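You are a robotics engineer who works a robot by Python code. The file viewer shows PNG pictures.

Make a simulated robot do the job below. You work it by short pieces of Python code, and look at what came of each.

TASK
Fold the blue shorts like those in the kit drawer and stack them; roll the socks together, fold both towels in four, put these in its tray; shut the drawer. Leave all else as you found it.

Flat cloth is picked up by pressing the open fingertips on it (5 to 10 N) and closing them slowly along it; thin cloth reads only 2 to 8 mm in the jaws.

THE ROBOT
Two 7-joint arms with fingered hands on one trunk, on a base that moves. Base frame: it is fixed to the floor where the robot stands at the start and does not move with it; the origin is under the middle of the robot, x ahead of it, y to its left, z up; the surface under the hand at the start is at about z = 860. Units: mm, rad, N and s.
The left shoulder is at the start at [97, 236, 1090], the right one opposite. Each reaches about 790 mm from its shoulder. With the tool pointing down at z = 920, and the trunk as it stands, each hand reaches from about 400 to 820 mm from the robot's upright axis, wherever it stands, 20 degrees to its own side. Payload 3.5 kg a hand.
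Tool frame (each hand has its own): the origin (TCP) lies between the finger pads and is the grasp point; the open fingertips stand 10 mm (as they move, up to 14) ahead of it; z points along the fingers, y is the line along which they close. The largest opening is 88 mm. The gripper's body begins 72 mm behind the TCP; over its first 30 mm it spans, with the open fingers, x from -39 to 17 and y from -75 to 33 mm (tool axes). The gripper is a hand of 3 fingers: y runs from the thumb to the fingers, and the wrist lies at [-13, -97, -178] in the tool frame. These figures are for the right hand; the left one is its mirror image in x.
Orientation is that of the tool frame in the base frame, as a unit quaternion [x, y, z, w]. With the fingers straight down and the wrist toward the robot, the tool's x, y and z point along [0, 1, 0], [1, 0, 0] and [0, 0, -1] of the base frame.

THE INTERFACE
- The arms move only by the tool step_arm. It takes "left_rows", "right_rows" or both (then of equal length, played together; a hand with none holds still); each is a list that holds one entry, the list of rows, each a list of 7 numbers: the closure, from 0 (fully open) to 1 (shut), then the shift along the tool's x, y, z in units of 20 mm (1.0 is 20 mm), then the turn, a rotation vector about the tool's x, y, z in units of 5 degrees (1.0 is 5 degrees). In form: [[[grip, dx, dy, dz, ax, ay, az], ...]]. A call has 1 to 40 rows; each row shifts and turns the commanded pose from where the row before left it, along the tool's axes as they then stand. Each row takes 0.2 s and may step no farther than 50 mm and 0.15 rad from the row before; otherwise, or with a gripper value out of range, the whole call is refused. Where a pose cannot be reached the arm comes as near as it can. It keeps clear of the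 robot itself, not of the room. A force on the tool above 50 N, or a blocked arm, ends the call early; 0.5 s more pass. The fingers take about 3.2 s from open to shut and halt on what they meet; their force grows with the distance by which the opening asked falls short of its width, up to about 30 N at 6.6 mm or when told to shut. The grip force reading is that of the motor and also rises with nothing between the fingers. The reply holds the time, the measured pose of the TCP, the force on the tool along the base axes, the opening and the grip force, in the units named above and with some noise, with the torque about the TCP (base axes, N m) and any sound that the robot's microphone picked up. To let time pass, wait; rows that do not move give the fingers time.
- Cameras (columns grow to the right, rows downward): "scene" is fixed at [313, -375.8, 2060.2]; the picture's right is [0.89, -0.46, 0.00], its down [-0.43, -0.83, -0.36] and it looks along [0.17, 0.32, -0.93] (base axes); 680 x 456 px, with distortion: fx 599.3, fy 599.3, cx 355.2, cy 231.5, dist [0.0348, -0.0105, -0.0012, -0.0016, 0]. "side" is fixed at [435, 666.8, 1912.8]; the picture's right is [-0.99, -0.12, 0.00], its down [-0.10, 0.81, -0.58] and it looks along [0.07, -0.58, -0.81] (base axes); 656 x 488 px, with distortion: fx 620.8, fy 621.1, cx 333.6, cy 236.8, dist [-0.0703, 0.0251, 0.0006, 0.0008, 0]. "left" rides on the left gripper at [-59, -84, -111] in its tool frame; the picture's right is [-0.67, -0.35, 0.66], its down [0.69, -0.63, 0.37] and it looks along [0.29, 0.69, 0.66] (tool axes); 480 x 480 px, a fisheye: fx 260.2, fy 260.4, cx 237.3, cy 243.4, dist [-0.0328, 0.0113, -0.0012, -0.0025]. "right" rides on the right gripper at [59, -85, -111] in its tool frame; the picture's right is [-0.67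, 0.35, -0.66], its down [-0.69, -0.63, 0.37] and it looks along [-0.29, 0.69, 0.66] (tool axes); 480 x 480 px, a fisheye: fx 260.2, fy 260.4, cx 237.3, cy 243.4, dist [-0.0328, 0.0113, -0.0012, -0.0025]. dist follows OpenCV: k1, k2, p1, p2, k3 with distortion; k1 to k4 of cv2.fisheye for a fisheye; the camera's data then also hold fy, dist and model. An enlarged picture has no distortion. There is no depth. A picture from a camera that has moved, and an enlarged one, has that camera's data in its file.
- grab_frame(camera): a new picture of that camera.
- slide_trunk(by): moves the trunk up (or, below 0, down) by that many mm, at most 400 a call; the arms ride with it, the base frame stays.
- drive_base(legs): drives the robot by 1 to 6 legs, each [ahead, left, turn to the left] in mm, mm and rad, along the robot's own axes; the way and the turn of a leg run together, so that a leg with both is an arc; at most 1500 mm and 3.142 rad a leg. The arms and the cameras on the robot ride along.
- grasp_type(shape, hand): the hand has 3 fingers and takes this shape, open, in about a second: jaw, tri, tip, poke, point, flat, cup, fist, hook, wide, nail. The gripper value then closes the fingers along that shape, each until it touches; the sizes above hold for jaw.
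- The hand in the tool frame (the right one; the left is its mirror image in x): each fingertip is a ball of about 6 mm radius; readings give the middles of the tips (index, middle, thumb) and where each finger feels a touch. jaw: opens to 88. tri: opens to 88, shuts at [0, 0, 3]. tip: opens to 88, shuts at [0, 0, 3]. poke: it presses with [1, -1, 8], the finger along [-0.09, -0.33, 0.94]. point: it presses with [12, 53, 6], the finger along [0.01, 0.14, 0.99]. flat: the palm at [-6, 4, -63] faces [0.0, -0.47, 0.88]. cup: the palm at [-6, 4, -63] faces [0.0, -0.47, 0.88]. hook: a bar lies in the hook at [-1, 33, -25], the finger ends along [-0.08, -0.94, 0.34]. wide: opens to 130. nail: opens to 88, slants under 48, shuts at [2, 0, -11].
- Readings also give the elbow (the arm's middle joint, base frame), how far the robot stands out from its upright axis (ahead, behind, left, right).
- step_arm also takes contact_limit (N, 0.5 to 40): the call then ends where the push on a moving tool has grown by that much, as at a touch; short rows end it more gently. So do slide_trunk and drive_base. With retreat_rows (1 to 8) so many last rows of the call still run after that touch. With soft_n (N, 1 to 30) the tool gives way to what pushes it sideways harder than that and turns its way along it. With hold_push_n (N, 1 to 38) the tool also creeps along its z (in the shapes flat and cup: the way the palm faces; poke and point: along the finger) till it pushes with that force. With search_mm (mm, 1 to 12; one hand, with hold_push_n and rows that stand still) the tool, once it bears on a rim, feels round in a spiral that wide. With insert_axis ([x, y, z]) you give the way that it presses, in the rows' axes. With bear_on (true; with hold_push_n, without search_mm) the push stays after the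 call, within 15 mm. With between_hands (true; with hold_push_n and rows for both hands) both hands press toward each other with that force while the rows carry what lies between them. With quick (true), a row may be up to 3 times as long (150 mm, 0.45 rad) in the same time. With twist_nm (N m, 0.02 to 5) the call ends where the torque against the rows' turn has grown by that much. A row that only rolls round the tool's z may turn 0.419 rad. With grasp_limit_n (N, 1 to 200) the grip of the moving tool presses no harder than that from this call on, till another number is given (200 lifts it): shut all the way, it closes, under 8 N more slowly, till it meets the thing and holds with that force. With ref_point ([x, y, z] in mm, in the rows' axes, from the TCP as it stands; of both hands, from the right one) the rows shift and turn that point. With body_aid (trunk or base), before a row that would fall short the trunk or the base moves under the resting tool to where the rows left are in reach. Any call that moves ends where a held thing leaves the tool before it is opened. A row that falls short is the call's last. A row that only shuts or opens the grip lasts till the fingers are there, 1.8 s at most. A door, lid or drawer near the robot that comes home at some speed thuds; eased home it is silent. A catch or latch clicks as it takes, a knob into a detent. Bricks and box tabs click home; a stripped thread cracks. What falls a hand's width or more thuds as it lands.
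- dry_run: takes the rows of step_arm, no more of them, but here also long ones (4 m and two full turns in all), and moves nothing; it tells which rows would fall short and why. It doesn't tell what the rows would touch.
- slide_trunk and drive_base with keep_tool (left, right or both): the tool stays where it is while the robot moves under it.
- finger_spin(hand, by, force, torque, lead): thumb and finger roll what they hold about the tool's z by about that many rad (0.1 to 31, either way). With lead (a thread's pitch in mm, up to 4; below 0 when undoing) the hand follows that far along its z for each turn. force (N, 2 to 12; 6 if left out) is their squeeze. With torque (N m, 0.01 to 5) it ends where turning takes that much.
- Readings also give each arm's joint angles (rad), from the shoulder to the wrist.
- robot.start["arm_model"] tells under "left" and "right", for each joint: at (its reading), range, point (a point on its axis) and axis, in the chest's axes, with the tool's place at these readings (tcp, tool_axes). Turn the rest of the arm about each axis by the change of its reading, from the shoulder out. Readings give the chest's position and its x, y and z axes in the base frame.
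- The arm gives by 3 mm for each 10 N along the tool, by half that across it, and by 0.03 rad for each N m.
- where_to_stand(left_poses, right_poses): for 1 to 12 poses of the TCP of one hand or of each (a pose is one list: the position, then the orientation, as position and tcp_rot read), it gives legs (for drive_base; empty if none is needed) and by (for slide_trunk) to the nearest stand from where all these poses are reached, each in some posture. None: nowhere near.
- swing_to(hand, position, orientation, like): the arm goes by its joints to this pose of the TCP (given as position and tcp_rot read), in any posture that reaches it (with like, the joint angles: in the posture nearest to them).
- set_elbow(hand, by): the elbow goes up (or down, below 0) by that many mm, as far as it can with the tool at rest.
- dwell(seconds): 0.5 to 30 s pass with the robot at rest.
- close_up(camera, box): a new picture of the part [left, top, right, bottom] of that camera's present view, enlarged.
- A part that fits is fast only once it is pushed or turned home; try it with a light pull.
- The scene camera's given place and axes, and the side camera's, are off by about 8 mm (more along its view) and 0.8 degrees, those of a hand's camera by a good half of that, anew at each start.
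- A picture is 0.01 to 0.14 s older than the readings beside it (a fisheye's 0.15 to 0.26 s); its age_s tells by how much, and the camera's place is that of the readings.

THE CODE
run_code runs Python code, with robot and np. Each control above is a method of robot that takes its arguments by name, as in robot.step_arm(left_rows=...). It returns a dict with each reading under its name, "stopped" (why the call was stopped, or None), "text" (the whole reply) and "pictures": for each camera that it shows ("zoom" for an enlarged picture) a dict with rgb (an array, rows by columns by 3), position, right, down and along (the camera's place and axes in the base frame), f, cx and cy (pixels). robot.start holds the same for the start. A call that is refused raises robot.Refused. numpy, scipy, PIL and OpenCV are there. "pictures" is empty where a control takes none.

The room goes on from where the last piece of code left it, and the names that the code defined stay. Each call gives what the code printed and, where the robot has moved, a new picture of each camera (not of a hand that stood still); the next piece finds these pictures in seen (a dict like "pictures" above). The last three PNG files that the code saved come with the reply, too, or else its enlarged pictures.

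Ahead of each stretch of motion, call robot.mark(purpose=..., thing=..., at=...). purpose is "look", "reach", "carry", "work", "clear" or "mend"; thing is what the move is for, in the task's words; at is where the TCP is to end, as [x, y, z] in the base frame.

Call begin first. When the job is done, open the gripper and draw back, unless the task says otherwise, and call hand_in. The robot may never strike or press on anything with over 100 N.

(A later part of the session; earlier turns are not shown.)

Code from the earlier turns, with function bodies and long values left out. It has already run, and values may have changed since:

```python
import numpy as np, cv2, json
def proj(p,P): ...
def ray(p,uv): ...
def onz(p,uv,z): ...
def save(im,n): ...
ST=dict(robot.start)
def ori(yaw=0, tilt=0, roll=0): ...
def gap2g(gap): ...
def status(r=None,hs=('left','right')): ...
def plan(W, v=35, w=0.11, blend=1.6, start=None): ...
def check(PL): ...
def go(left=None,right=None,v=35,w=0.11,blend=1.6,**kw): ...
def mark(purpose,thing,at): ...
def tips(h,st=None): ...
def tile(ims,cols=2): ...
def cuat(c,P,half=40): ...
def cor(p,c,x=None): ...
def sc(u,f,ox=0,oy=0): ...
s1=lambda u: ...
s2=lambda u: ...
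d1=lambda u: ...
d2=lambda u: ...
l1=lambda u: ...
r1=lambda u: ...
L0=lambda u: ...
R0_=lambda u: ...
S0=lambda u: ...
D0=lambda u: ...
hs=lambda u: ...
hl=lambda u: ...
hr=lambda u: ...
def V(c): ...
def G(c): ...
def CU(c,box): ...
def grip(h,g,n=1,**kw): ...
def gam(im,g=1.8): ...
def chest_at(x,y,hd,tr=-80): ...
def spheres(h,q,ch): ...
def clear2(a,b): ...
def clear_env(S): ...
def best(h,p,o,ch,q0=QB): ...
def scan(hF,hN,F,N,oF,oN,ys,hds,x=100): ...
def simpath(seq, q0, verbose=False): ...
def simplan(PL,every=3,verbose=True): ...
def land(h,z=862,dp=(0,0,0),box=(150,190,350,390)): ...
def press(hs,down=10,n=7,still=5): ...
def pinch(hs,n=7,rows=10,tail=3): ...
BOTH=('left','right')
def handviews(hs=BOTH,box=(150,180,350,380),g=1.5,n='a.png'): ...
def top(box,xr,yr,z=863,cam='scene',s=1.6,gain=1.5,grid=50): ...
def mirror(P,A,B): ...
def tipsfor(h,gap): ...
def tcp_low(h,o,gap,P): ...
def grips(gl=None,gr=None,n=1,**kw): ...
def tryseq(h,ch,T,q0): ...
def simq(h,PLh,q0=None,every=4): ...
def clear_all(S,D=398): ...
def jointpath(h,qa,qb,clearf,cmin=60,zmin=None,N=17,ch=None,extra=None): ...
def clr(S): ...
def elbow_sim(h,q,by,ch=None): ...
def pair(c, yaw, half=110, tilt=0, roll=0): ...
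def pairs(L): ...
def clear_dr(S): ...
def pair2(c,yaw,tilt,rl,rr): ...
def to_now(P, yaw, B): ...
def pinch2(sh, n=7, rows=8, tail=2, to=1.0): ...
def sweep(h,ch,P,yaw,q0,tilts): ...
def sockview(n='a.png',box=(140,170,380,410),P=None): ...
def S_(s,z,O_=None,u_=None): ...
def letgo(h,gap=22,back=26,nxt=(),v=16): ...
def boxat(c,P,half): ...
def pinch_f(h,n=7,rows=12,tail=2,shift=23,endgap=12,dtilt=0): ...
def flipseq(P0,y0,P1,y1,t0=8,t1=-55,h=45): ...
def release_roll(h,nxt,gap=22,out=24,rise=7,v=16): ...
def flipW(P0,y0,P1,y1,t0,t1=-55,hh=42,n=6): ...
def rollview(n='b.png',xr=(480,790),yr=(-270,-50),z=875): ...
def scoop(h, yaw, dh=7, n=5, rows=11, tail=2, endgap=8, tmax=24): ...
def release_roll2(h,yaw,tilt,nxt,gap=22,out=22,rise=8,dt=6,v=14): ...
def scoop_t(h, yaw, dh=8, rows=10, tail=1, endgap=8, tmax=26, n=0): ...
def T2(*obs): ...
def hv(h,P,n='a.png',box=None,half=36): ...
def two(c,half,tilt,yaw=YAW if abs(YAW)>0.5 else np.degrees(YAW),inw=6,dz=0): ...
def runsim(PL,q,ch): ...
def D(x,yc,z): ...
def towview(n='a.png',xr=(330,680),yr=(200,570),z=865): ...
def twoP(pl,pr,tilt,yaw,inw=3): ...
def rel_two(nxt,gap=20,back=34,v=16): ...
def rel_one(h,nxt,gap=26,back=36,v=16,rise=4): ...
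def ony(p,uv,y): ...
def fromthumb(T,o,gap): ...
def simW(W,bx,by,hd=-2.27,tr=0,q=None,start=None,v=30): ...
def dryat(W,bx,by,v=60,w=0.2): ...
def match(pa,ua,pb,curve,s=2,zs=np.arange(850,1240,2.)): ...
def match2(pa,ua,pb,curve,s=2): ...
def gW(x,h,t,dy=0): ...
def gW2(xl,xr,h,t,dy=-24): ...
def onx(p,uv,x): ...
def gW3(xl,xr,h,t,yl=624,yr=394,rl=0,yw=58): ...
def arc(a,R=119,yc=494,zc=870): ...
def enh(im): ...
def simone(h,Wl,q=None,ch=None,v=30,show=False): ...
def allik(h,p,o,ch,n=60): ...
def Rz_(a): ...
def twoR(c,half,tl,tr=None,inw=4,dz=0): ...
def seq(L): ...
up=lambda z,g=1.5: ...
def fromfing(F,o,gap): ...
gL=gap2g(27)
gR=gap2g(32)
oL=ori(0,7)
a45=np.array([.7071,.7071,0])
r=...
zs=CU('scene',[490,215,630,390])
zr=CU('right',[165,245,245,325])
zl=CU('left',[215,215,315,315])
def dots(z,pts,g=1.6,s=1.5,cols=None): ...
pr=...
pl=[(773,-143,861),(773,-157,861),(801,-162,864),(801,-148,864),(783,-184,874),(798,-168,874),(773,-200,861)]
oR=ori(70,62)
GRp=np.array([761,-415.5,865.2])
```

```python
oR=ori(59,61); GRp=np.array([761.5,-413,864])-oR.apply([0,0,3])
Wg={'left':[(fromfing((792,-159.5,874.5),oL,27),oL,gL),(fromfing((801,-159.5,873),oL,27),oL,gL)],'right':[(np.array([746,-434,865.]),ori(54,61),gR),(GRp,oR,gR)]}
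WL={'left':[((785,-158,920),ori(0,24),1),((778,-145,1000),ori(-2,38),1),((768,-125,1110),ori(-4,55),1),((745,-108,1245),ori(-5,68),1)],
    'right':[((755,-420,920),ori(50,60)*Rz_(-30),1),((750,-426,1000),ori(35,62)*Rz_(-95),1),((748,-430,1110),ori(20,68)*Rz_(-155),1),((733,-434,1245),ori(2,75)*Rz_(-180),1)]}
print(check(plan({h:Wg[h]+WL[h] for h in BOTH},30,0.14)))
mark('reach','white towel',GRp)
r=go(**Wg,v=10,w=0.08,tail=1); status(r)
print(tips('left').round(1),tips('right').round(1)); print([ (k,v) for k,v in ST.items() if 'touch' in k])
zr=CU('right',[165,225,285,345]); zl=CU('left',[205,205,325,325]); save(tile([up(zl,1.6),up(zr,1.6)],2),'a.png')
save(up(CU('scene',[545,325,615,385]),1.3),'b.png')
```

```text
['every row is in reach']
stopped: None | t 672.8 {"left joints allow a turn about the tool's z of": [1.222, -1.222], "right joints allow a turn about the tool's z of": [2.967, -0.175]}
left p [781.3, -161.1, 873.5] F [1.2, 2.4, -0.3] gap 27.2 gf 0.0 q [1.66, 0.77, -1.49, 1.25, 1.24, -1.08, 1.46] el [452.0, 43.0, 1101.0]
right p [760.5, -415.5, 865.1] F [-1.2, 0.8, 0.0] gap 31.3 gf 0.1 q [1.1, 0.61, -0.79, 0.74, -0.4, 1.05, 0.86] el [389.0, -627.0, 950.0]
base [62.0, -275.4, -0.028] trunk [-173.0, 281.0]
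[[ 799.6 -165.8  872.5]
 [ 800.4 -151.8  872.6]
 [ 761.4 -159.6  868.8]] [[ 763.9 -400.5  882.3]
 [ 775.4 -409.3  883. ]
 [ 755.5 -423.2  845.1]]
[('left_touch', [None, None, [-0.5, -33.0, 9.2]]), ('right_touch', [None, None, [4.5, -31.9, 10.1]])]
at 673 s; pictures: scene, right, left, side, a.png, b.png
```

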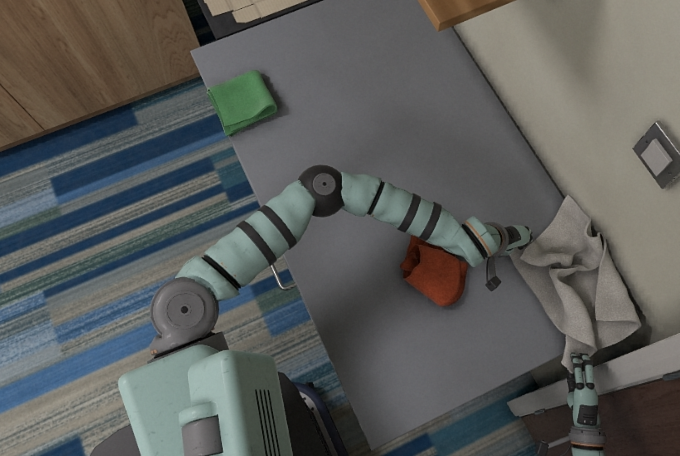

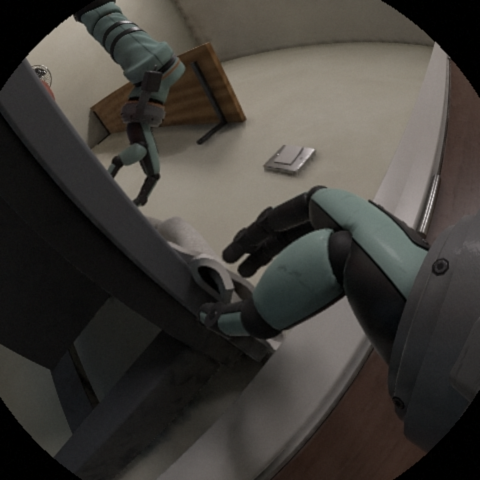

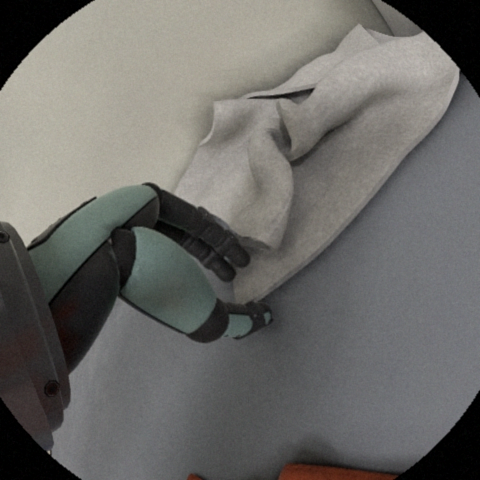

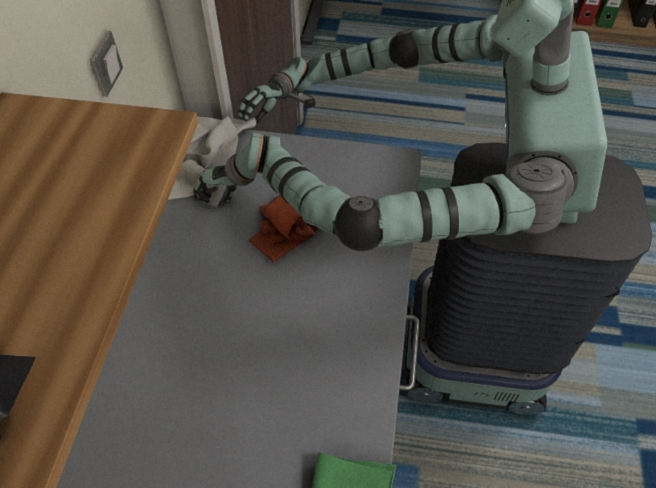

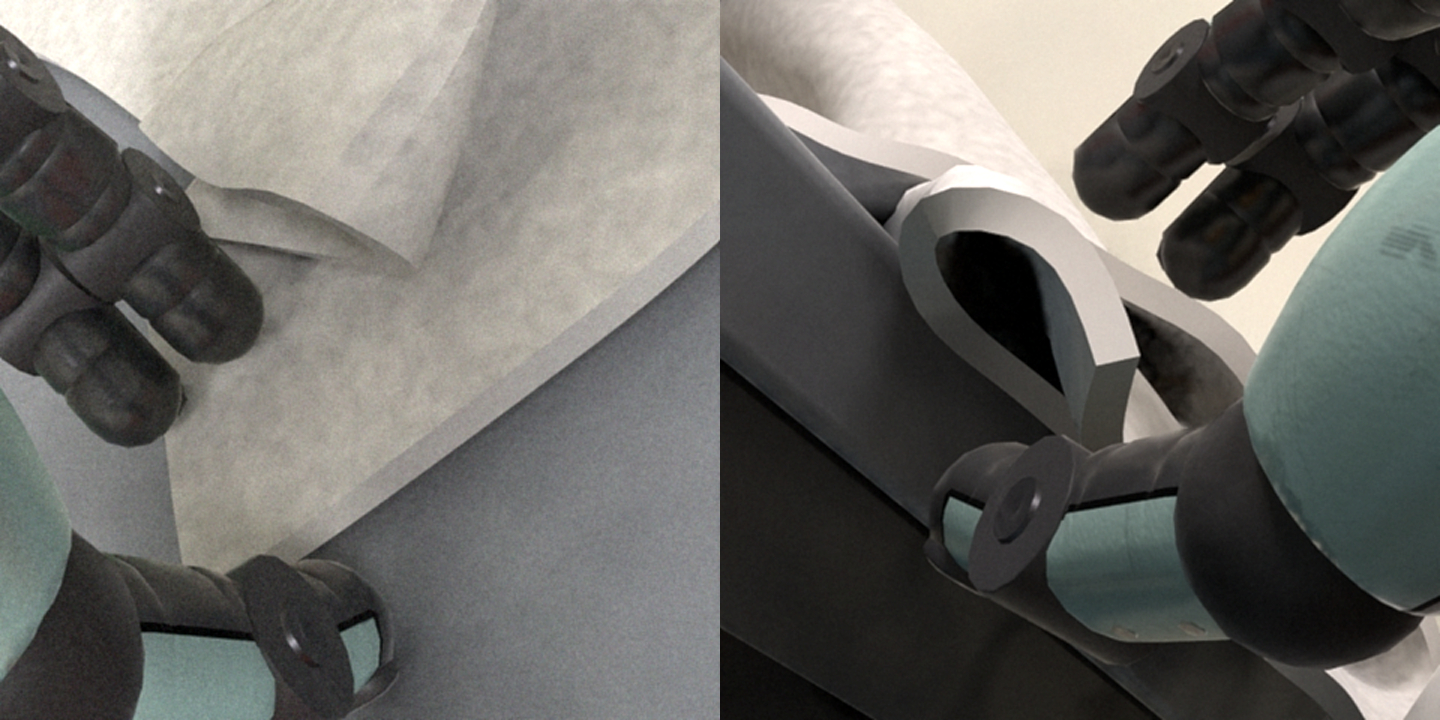

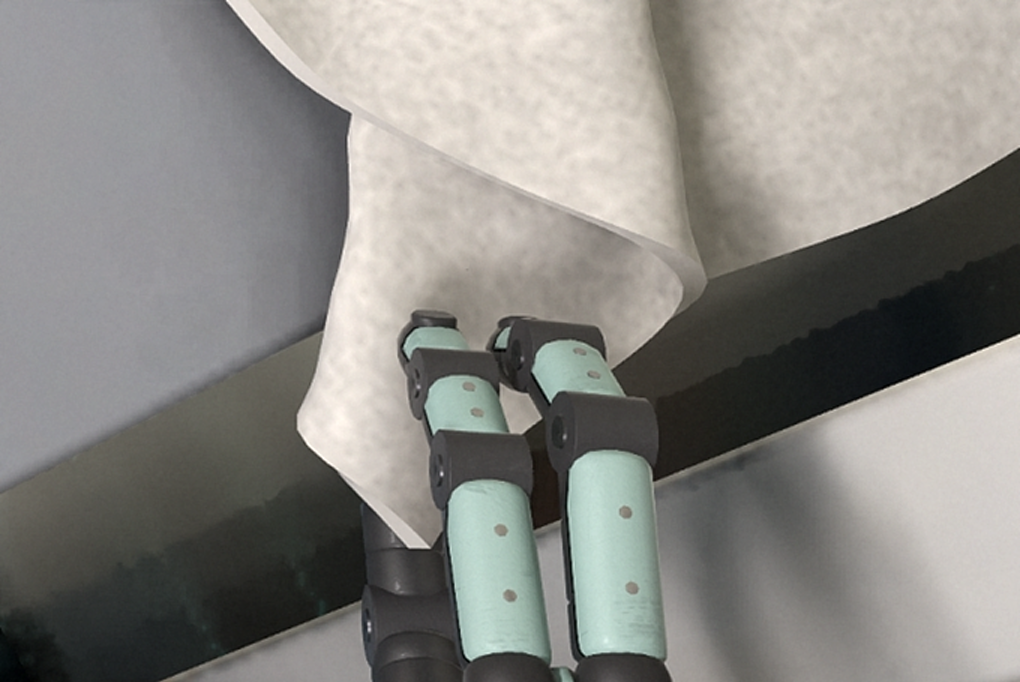

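```python
print([(k,v) for k,v in r.items() if 'touch' in k])
mark('work','white towel',GRp)
r=pinch(['right'],0,5,2); status(r,['right']); print([(k,v) for k,v in r.items() if 'touch' in k])
mark('work','white towel',(794,-160,872))
r=press(['left'],4,5,3); status(r,['left']); print(tips('left').round(1),[(k,v) for k,v in r.items() if 'touch' in k])
zr=CU('right',[165,225,285,345]); zl=CU('left',[205,205,325,325]); save(tile([up(zl,1.6),up(zr,1.6)],2),'a.png')
```

```text
[]
stopped: None | t 675.1 {'left_mean force': [1.1, 2.33, -0.6], 'right_mean force': [-1.03, 0.92, -0.02], "right joints allow a turn about the tool's z of": [2.967, -0.175]}
right p [760.6, -415.7, 865.2] F [-0.9, 0.9, 0.2] gap 4.8 gf 29.8 q [1.1, 0.61, -0.79, 0.74, -0.4, 1.05, 0.86] el [389.0, -627.0, 950.0]
base [62.0, -275.4, -0.028] trunk [-173.0, 281.0]
[]
stopped: None | t 676.6 {'left_mean force': [0.09, 2.1, 7.6], 'left_touch': [None, None, [-2.8, -23.0, 9.7]], 'right_mean force': [-1.03, 1.2, -0.24], "left joints allow a turn about the tool's z of": [1.222, -1.222]}
left p [781.8, -160.5, 872.7] F [0.9, 2.1, 4.6] gap 27.5 gf 0.0 q [1.66, 0.77, -1.48, 1.25, 1.24, -1.07, 1.45] el [452.0, 43.0, 1100.0]
base [62.0, -275.4, -0.028] trunk [-173.0, 281.0]
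[[ 800.1 -165.3  871.7]
 [ 800.9 -151.2  871.8]
 [ 762.4 -160.4  867.9]] [('left_touch', [None, None, [-2.8, -23.0, 9.7]])]
at 677 s; pictures: scene, right, side, a.png
```

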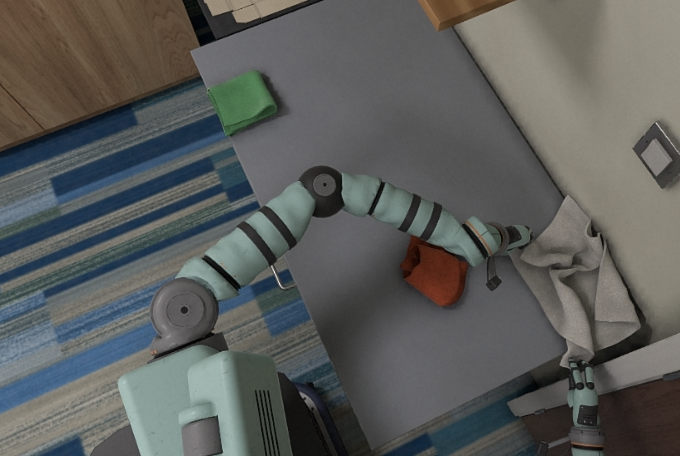

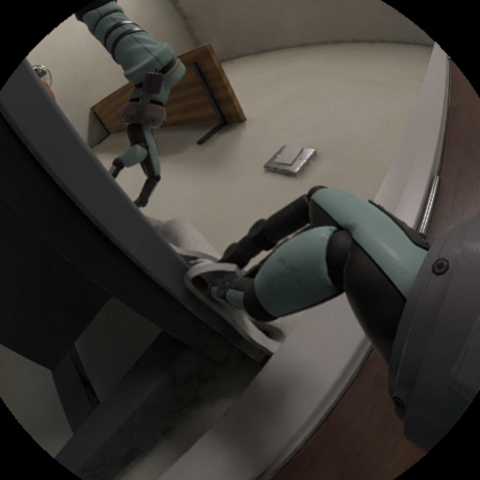

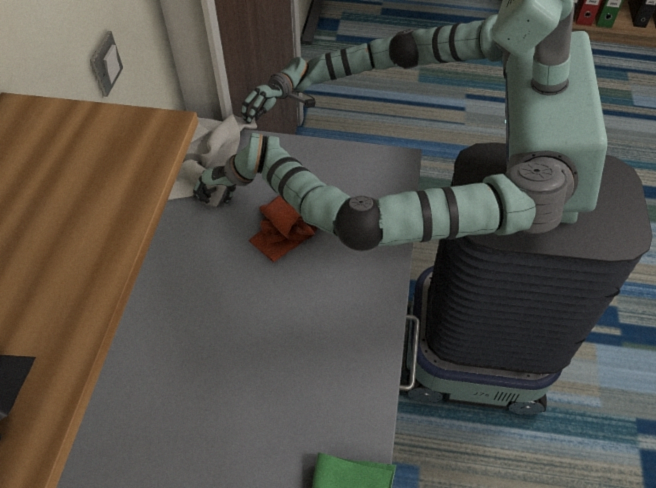

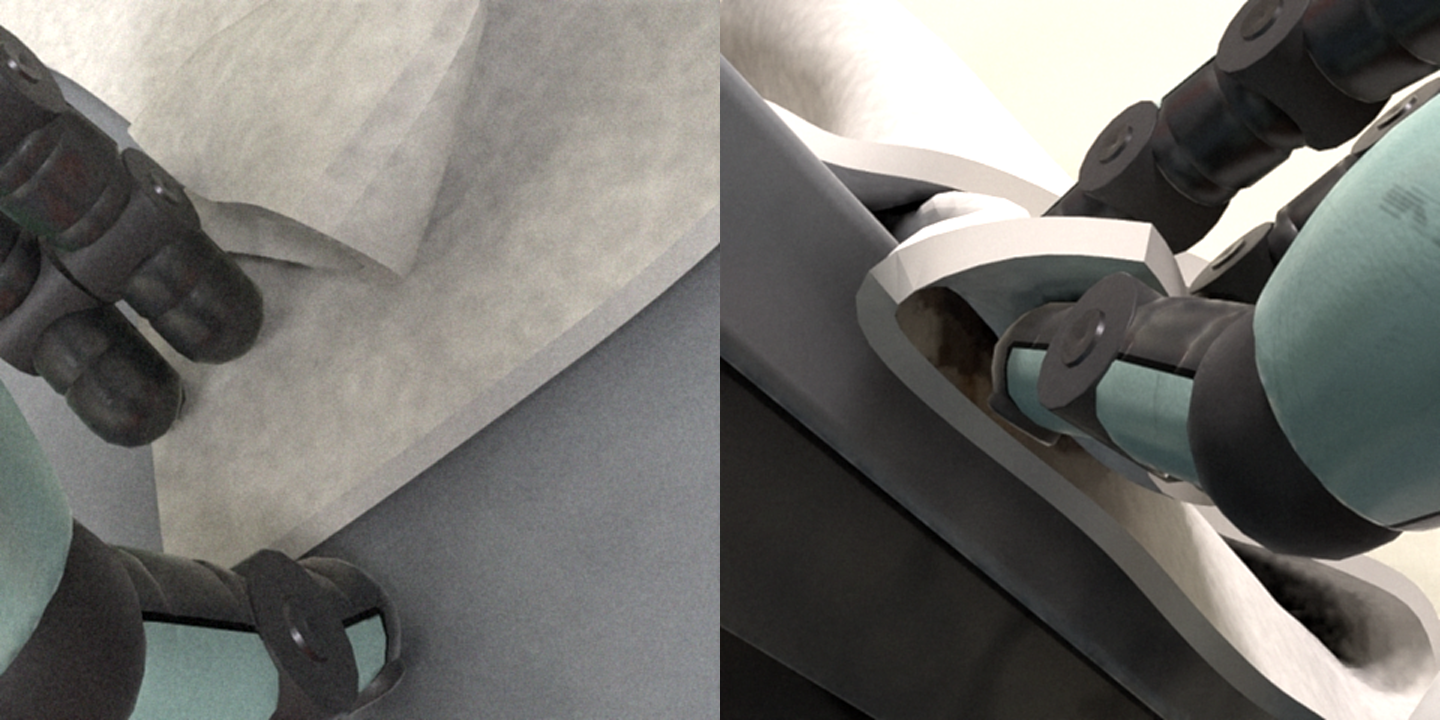

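```python
r=scoop('left',0,dh=3,n=6,rows=10,tail=2); status(r,['left']); print(tips('left').round(1),[(k,v) for k,v in r.items() if 'touch' in k])
zl=CU('left',[195,215,315,335]); save(tile([up(zl,1.6),up(CU('side',[185,165,245,215]),1.5)],2),'a.png')
```

```text
stopped: None | t 679.5 {'left_mean force': [1.11, -0.26, 5.25], 'right_mean force': [-1.11, 1.62, 0.08], "left joints allow a turn about the tool's z of": [0.524, -1.222]}
left p [791.9, -161.6, 870.0] F [2.1, -1.0, 6.6] gap 1.0 gf 29.9 q [1.63, 0.76, -1.48, 1.25, 1.1, -1.03, 1.52] el [452.0, 43.0, 1092.0]
base [62.0, -275.4, -0.028] trunk [-173.0, 281.0]
[[ 790.2 -166.4  870.4]
 [ 797.8 -149.7  868.5]
 [ 797.3 -159.5  875. ]] []
at 680 s; pictures: scene, left, side, a.png
```

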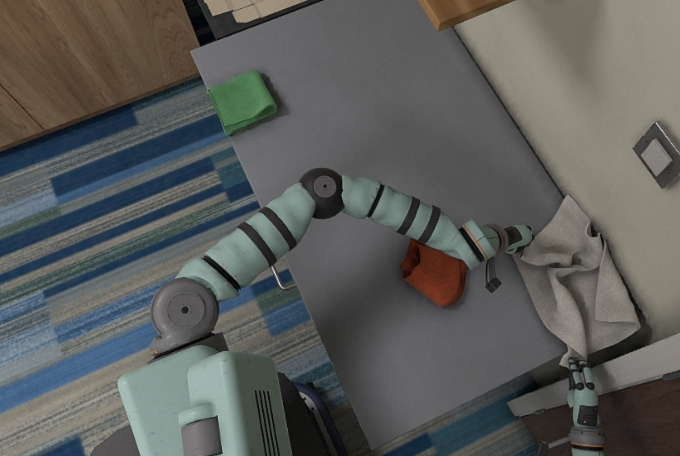

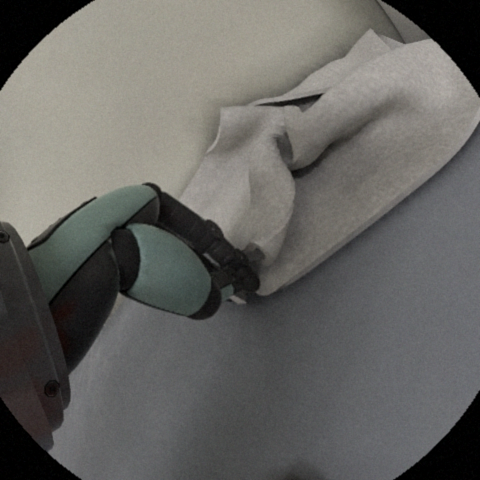

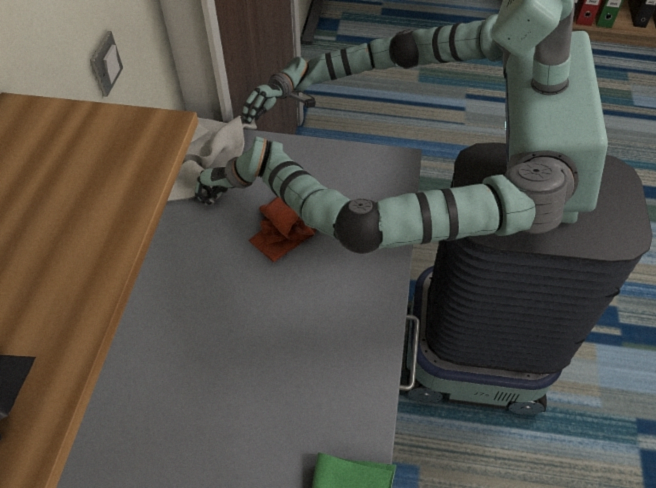

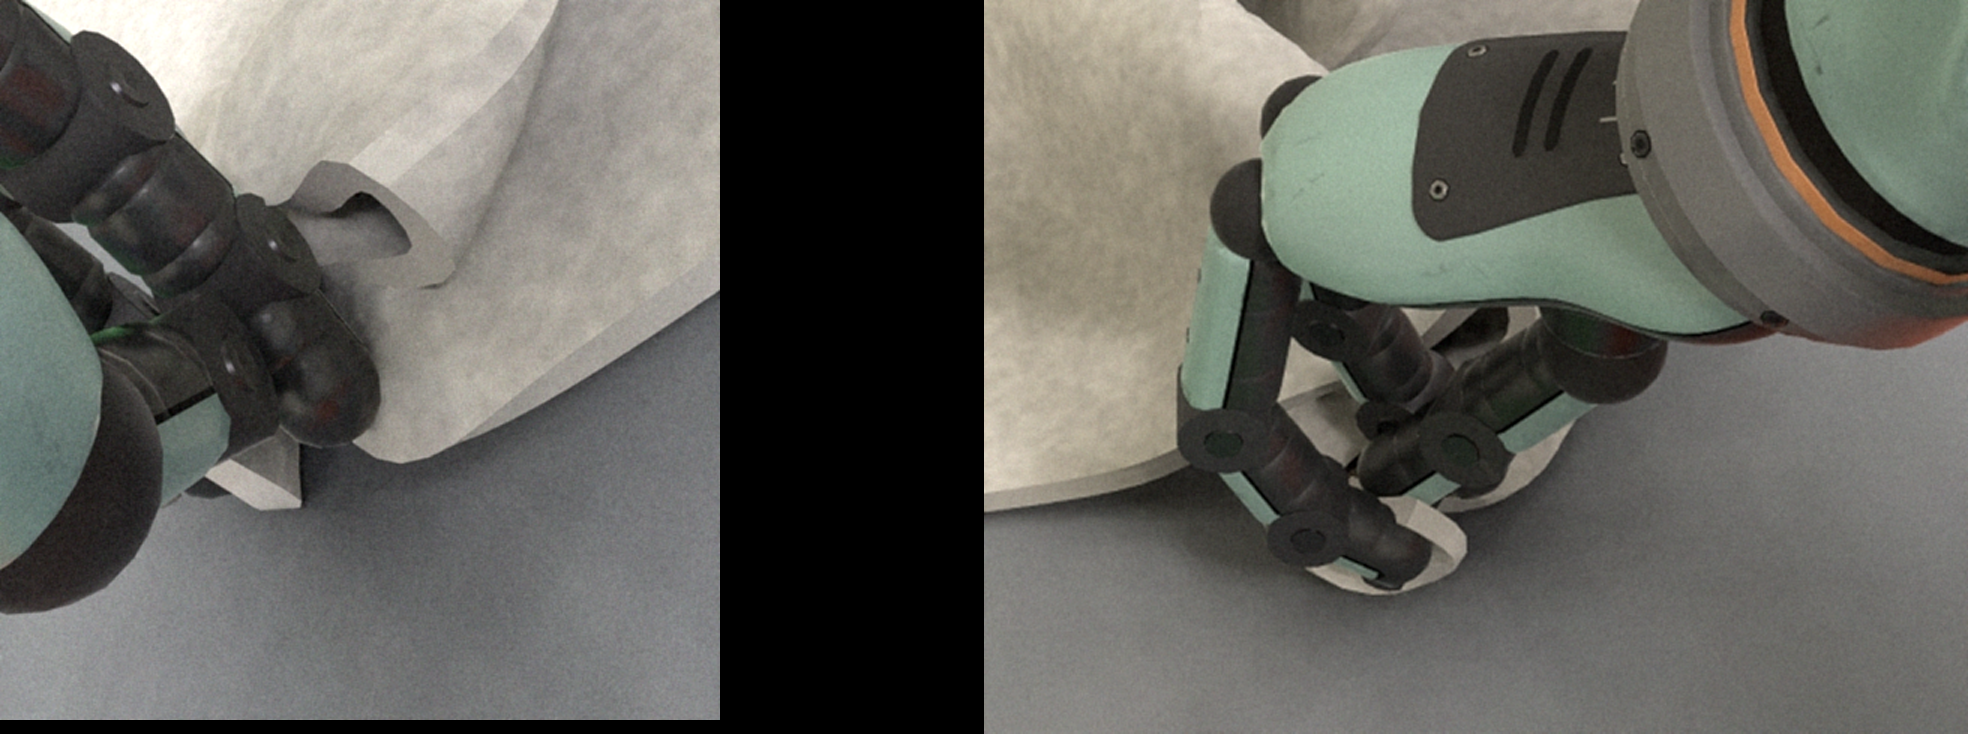

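```python
mark('work','white towel',(786,-160,915))
r=go(left=[((789,-161,890),ori(0,14),1),((786,-160,918),ori(0,22),1)],right=[((759,-416,890),ori(56,60)*Rz_(-10),1),((756,-419,918),ori(50,60)*Rz_(-28),1)],v=14,w=0.1,tail=1); status(r)
print(np.round(ST['left_fingertips'],1).tolist(),np.round(ST['right_fingertips'],1).tolist())
zl=CU('left',[175,195,335,355]); zr=CU('right',[150,200,310,360]); save(tile([up(zl,1.6),up(zr,1.6)],2),'a.png'); save(tile([up(CU('side',[180,150,250,215]),1.5),up(CU('scene',[490,195,580,285]),1.3)],2),'b.png')
```

```text
stopped: None | t 681.7 {"left joints allow a turn about the tool's z of": [0.524, -1.571], "right joints allow a turn about the tool's z of": [4.189, -0.698]}
left p [786.3, -159.2, 915.9] F [-0.1, 0.2, -1.4] gap 0.0 gf 29.9 q [1.64, 0.85, -1.44, 1.46, 0.89, -1.12, 1.73] el [443.0, 68.0, 1104.0]
right p [756.4, -418.8, 917.9] F [-0.2, 1.3, 0.0] gap 0.0 gf 30.2 q [1.17, 0.75, -0.82, 0.92, -0.53, 1.04, 0.69] el [391.0, -657.0, 983.0]
base [62.0, -275.4, -0.028] trunk [-173.0, 281.0]
[[-3.9, -3.2, -0.7], [9.8, -1.6, -0.3], [1.8, 9.2, -4.8]] [[5.1, 5.9, 5.5], [-8.7, 1.2, -0.1], [2.1, -5.8, 2.8]]
at 682 s; pictures: scene, right, left, side, a.png
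```

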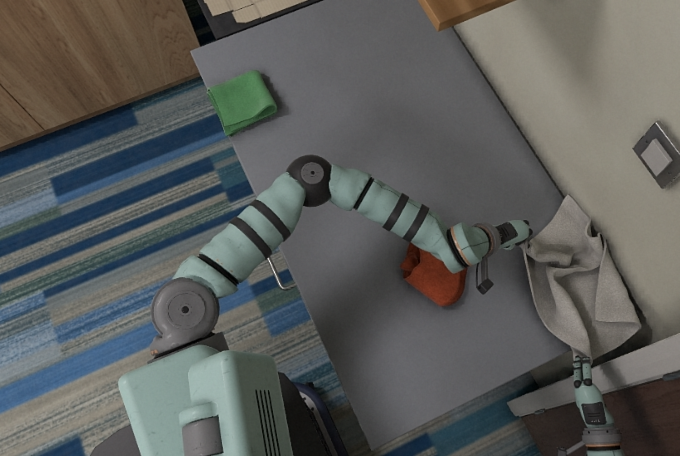

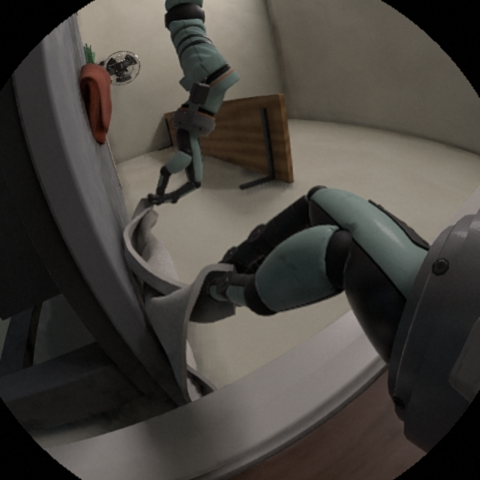

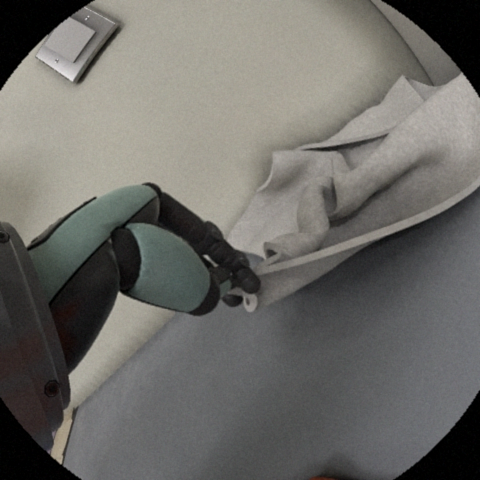

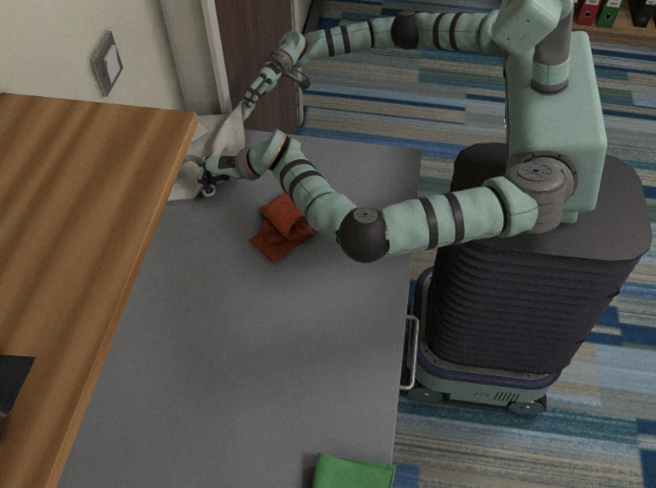

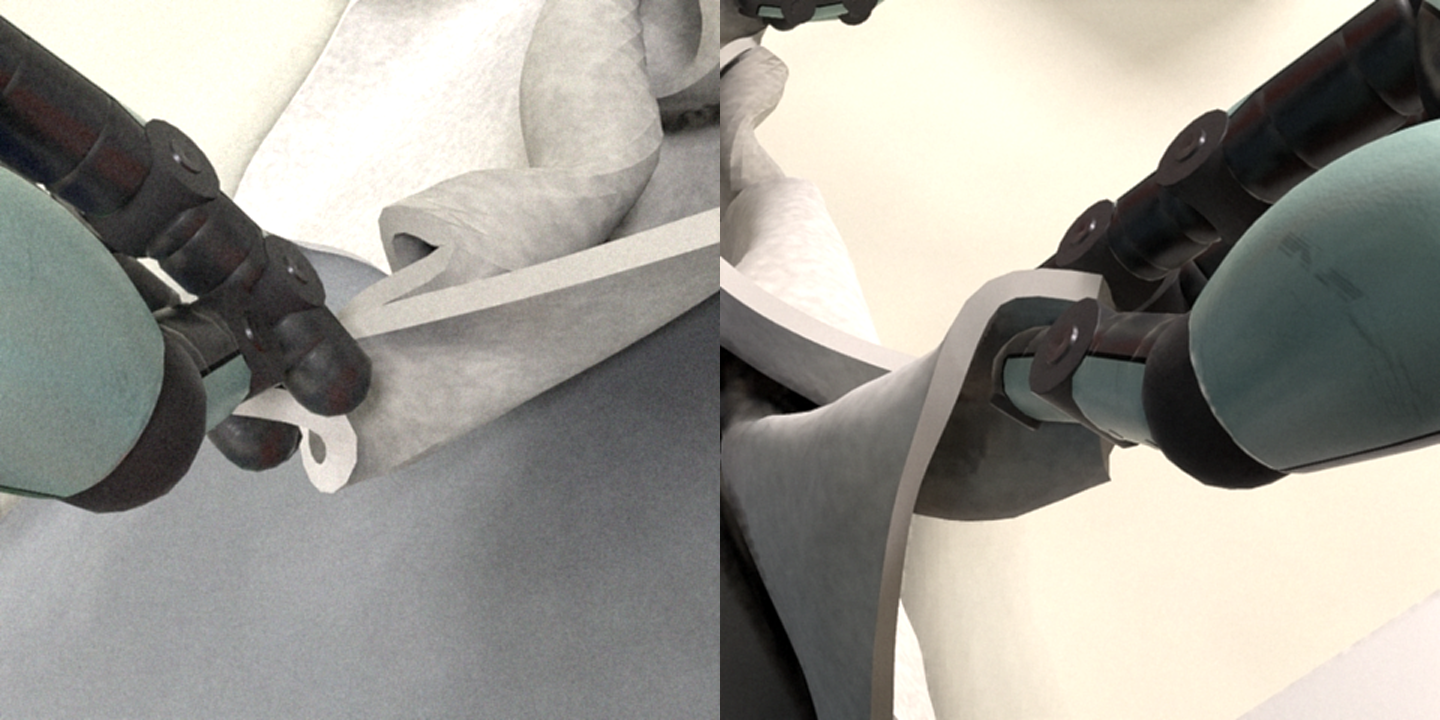

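```python
mark('work','white towel',(768,-130,1090))
r=go(left=[((780,-148,1000),ori(-2,36),1),((770,-130,1090),ori(-4,48),1)],
     right=[((751,-424,1000),ori(35,62)*Rz_(-92),1),((748,-428,1090),ori(18,66)*Rz_(-150),1)],v=26,w=0.13,tail=1); status(r)
print(np.round(ST['left_fingertips'],1).tolist(),np.round(ST['right_fingertips'],1).tolist())
zl=CU('left',[175,195,335,355]); zr=CU('right',[150,200,310,360]); save(tile([up(zl,1.6),up(zr,1.6)],2),'a.png'); save(up(CU('side',[150,20,310,200]),1.5),'b.png'); save(up(CU('scene',[470,185,670,420]),1.3),'c.png')
```

```text
stopped: None | t 685.6 {"left joints allow a turn about the tool's z of": [5.76, -2.094], "right joints allow a turn about the tool's z of": [5.061, -2.443]}
left p [769.6, -129.7, 1090.0] F [2.4, -1.4, -1.6] gap 0.0 gf 30.3 q [1.7, 1.13, -1.32, 1.79, 0.53, -1.16, 1.9] el [403.0, 131.0, 1150.0]
right p [748.1, -427.6, 1091.1] F [0.7, 1.3, -1.0] gap 0.0 gf 29.6 q [1.94, 1.01, -1.37, 1.27, -1.54, 1.28, 0.32] el [398.1, -657.0, 1200.0]
base [62.0, -275.4, -0.028] trunk [-173.0, 281.0]
[[-3.9, -3.2, -0.7], [9.8, -1.6, -0.3], [1.8, 9.2, -4.8]] [[6.8, 6.4, 5.4], [-7.3, -2.9, -1.6], [4.7, -6.4, 2.7]]
at 686 s; pictures: scene, right, left, side, a.png, b.png, c.png
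```

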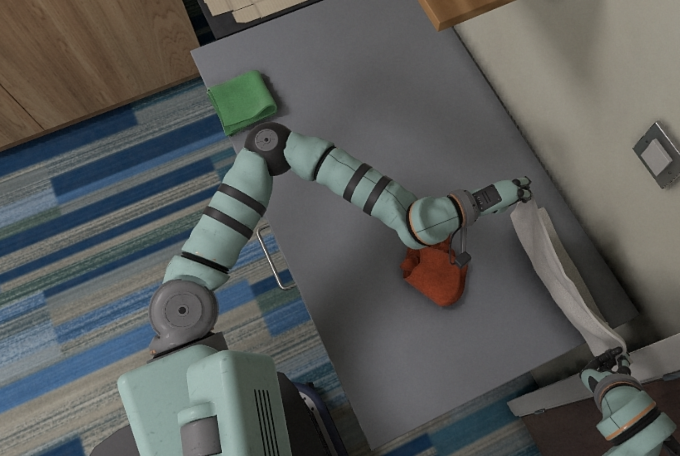

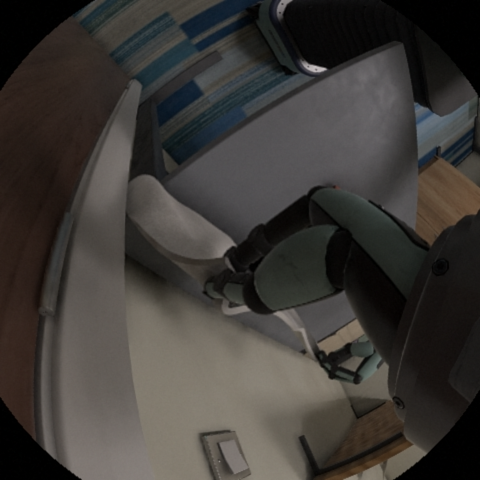

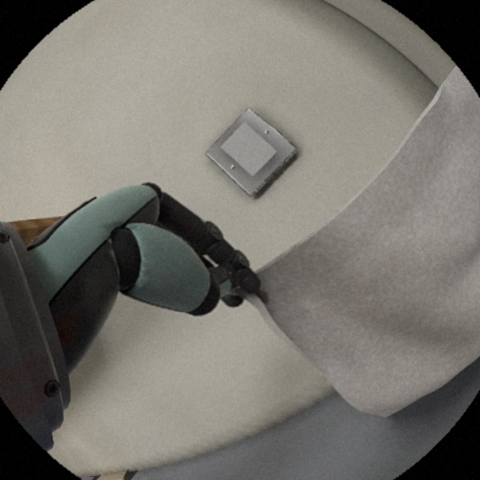

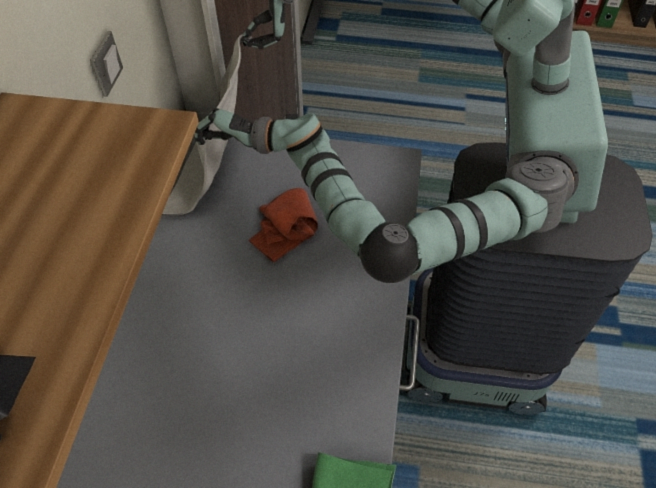

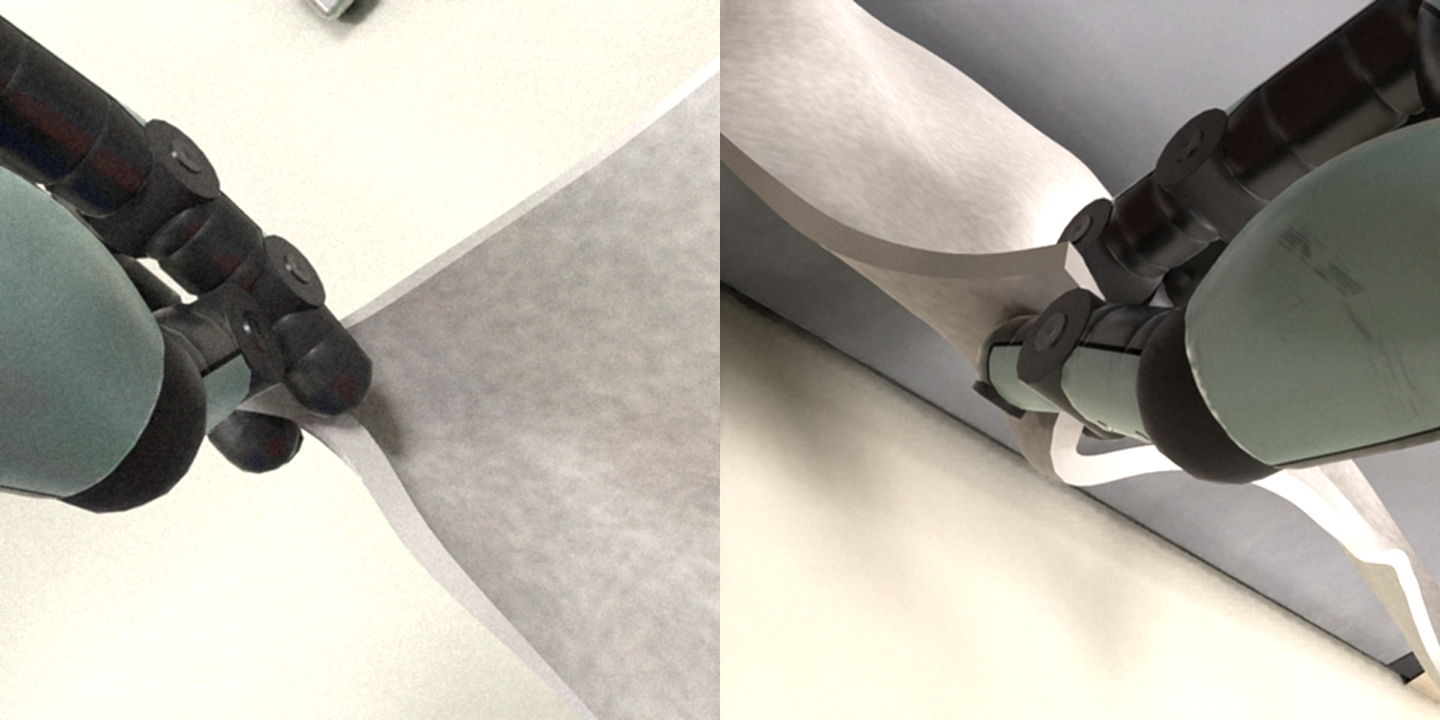

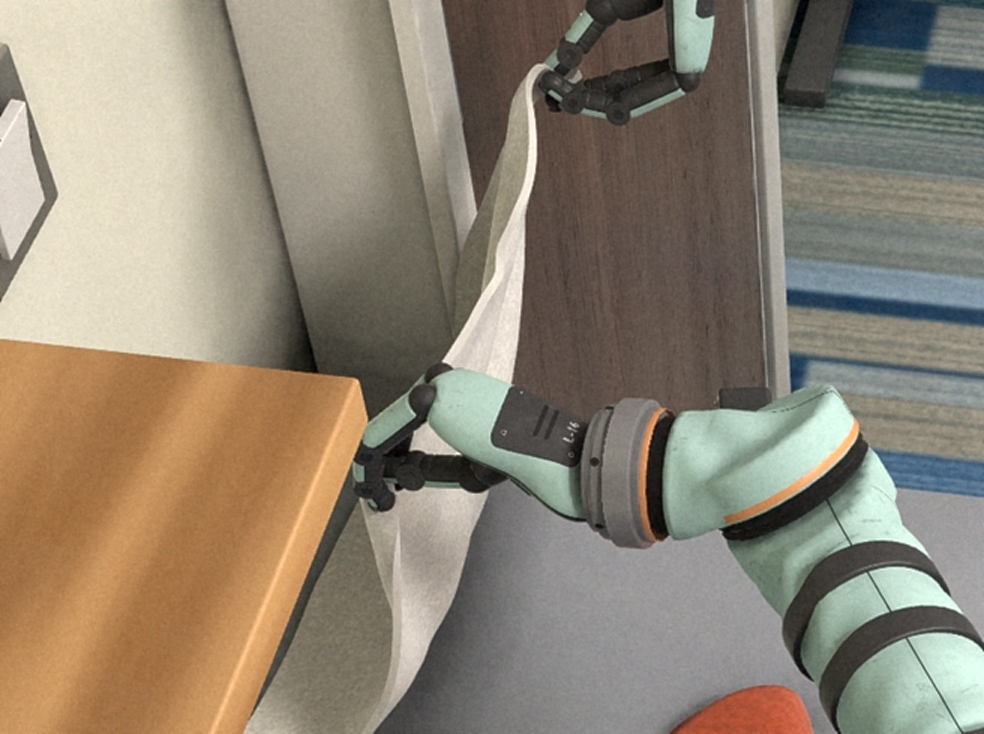

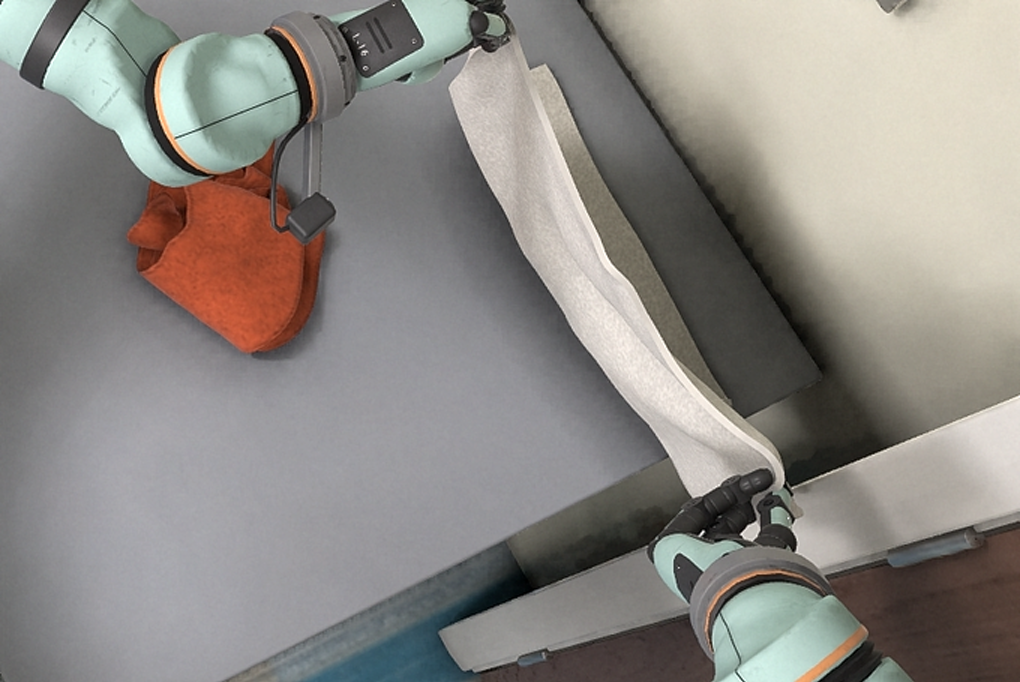

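```python
pl_=G('left'); zl=CU('left',[240,40,480,280]); zs=CU('scene',[470,185,670,420])
save(tile([up(zl,1.5),cv2.resize(gam(pl_['rgb']),None,fx=1.5,fy=1.5)],2),'a.png')
def onplane(p,uv,P0,n):
    o,d=ray(p,uv); return o+d*((np.array(P0)-o)@n)/(d@n)
print(onz(zs,np.array((547,65))/1.5,863).round(),onz(zs,np.array((530,68))/1.5,863).round(),onz(zs,np.array((730,403))/1.5,863).round())
for uv in ((530,95),(570,185),(612,270),(665,360),(720,415),(775,455)): print(onz(zs,np.array(uv)/1.5,1085).round(),onz(zs,np.array(uv)/1.5,1060).round())
for uv in ((258,268),(300,241),(345,207),(400,146),(440,88),(455,67)): print(onx(pl_,uv,775).round(),onx(pl_,uv,765).round())
```

```text
[ 900. -113.  863.] [ 888. -109.  863.] [ 869. -383.  863.]
[ 771. -174. 1085.] [ 783. -168. 1060.]
[ 760. -232. 1085.] [ 771. -229. 1060.]
[ 752. -287. 1085.] [ 763. -284. 1060.]
[ 748. -344. 1085.] [ 759. -344. 1060.]
[ 757. -384. 1085.] [ 768. -385. 1060.]
[ 770. -417. 1085.] [ 782. -418. 1060.]
[ 775. -141. 1092.] [ 765. -143. 1092.]
[ 775. -168. 1086.] [ 765. -169. 1087.]
[ 775. -199. 1082.] [ 765. -198. 1083.]
[ 775. -251. 1082.] [ 765. -246. 1084.]
[ 775. -313. 1087.] [ 765. -303. 1088.]
[ 775. -346. 1088.] [ 765. -334. 1089.]
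at 686 s; pictures: a.png
```

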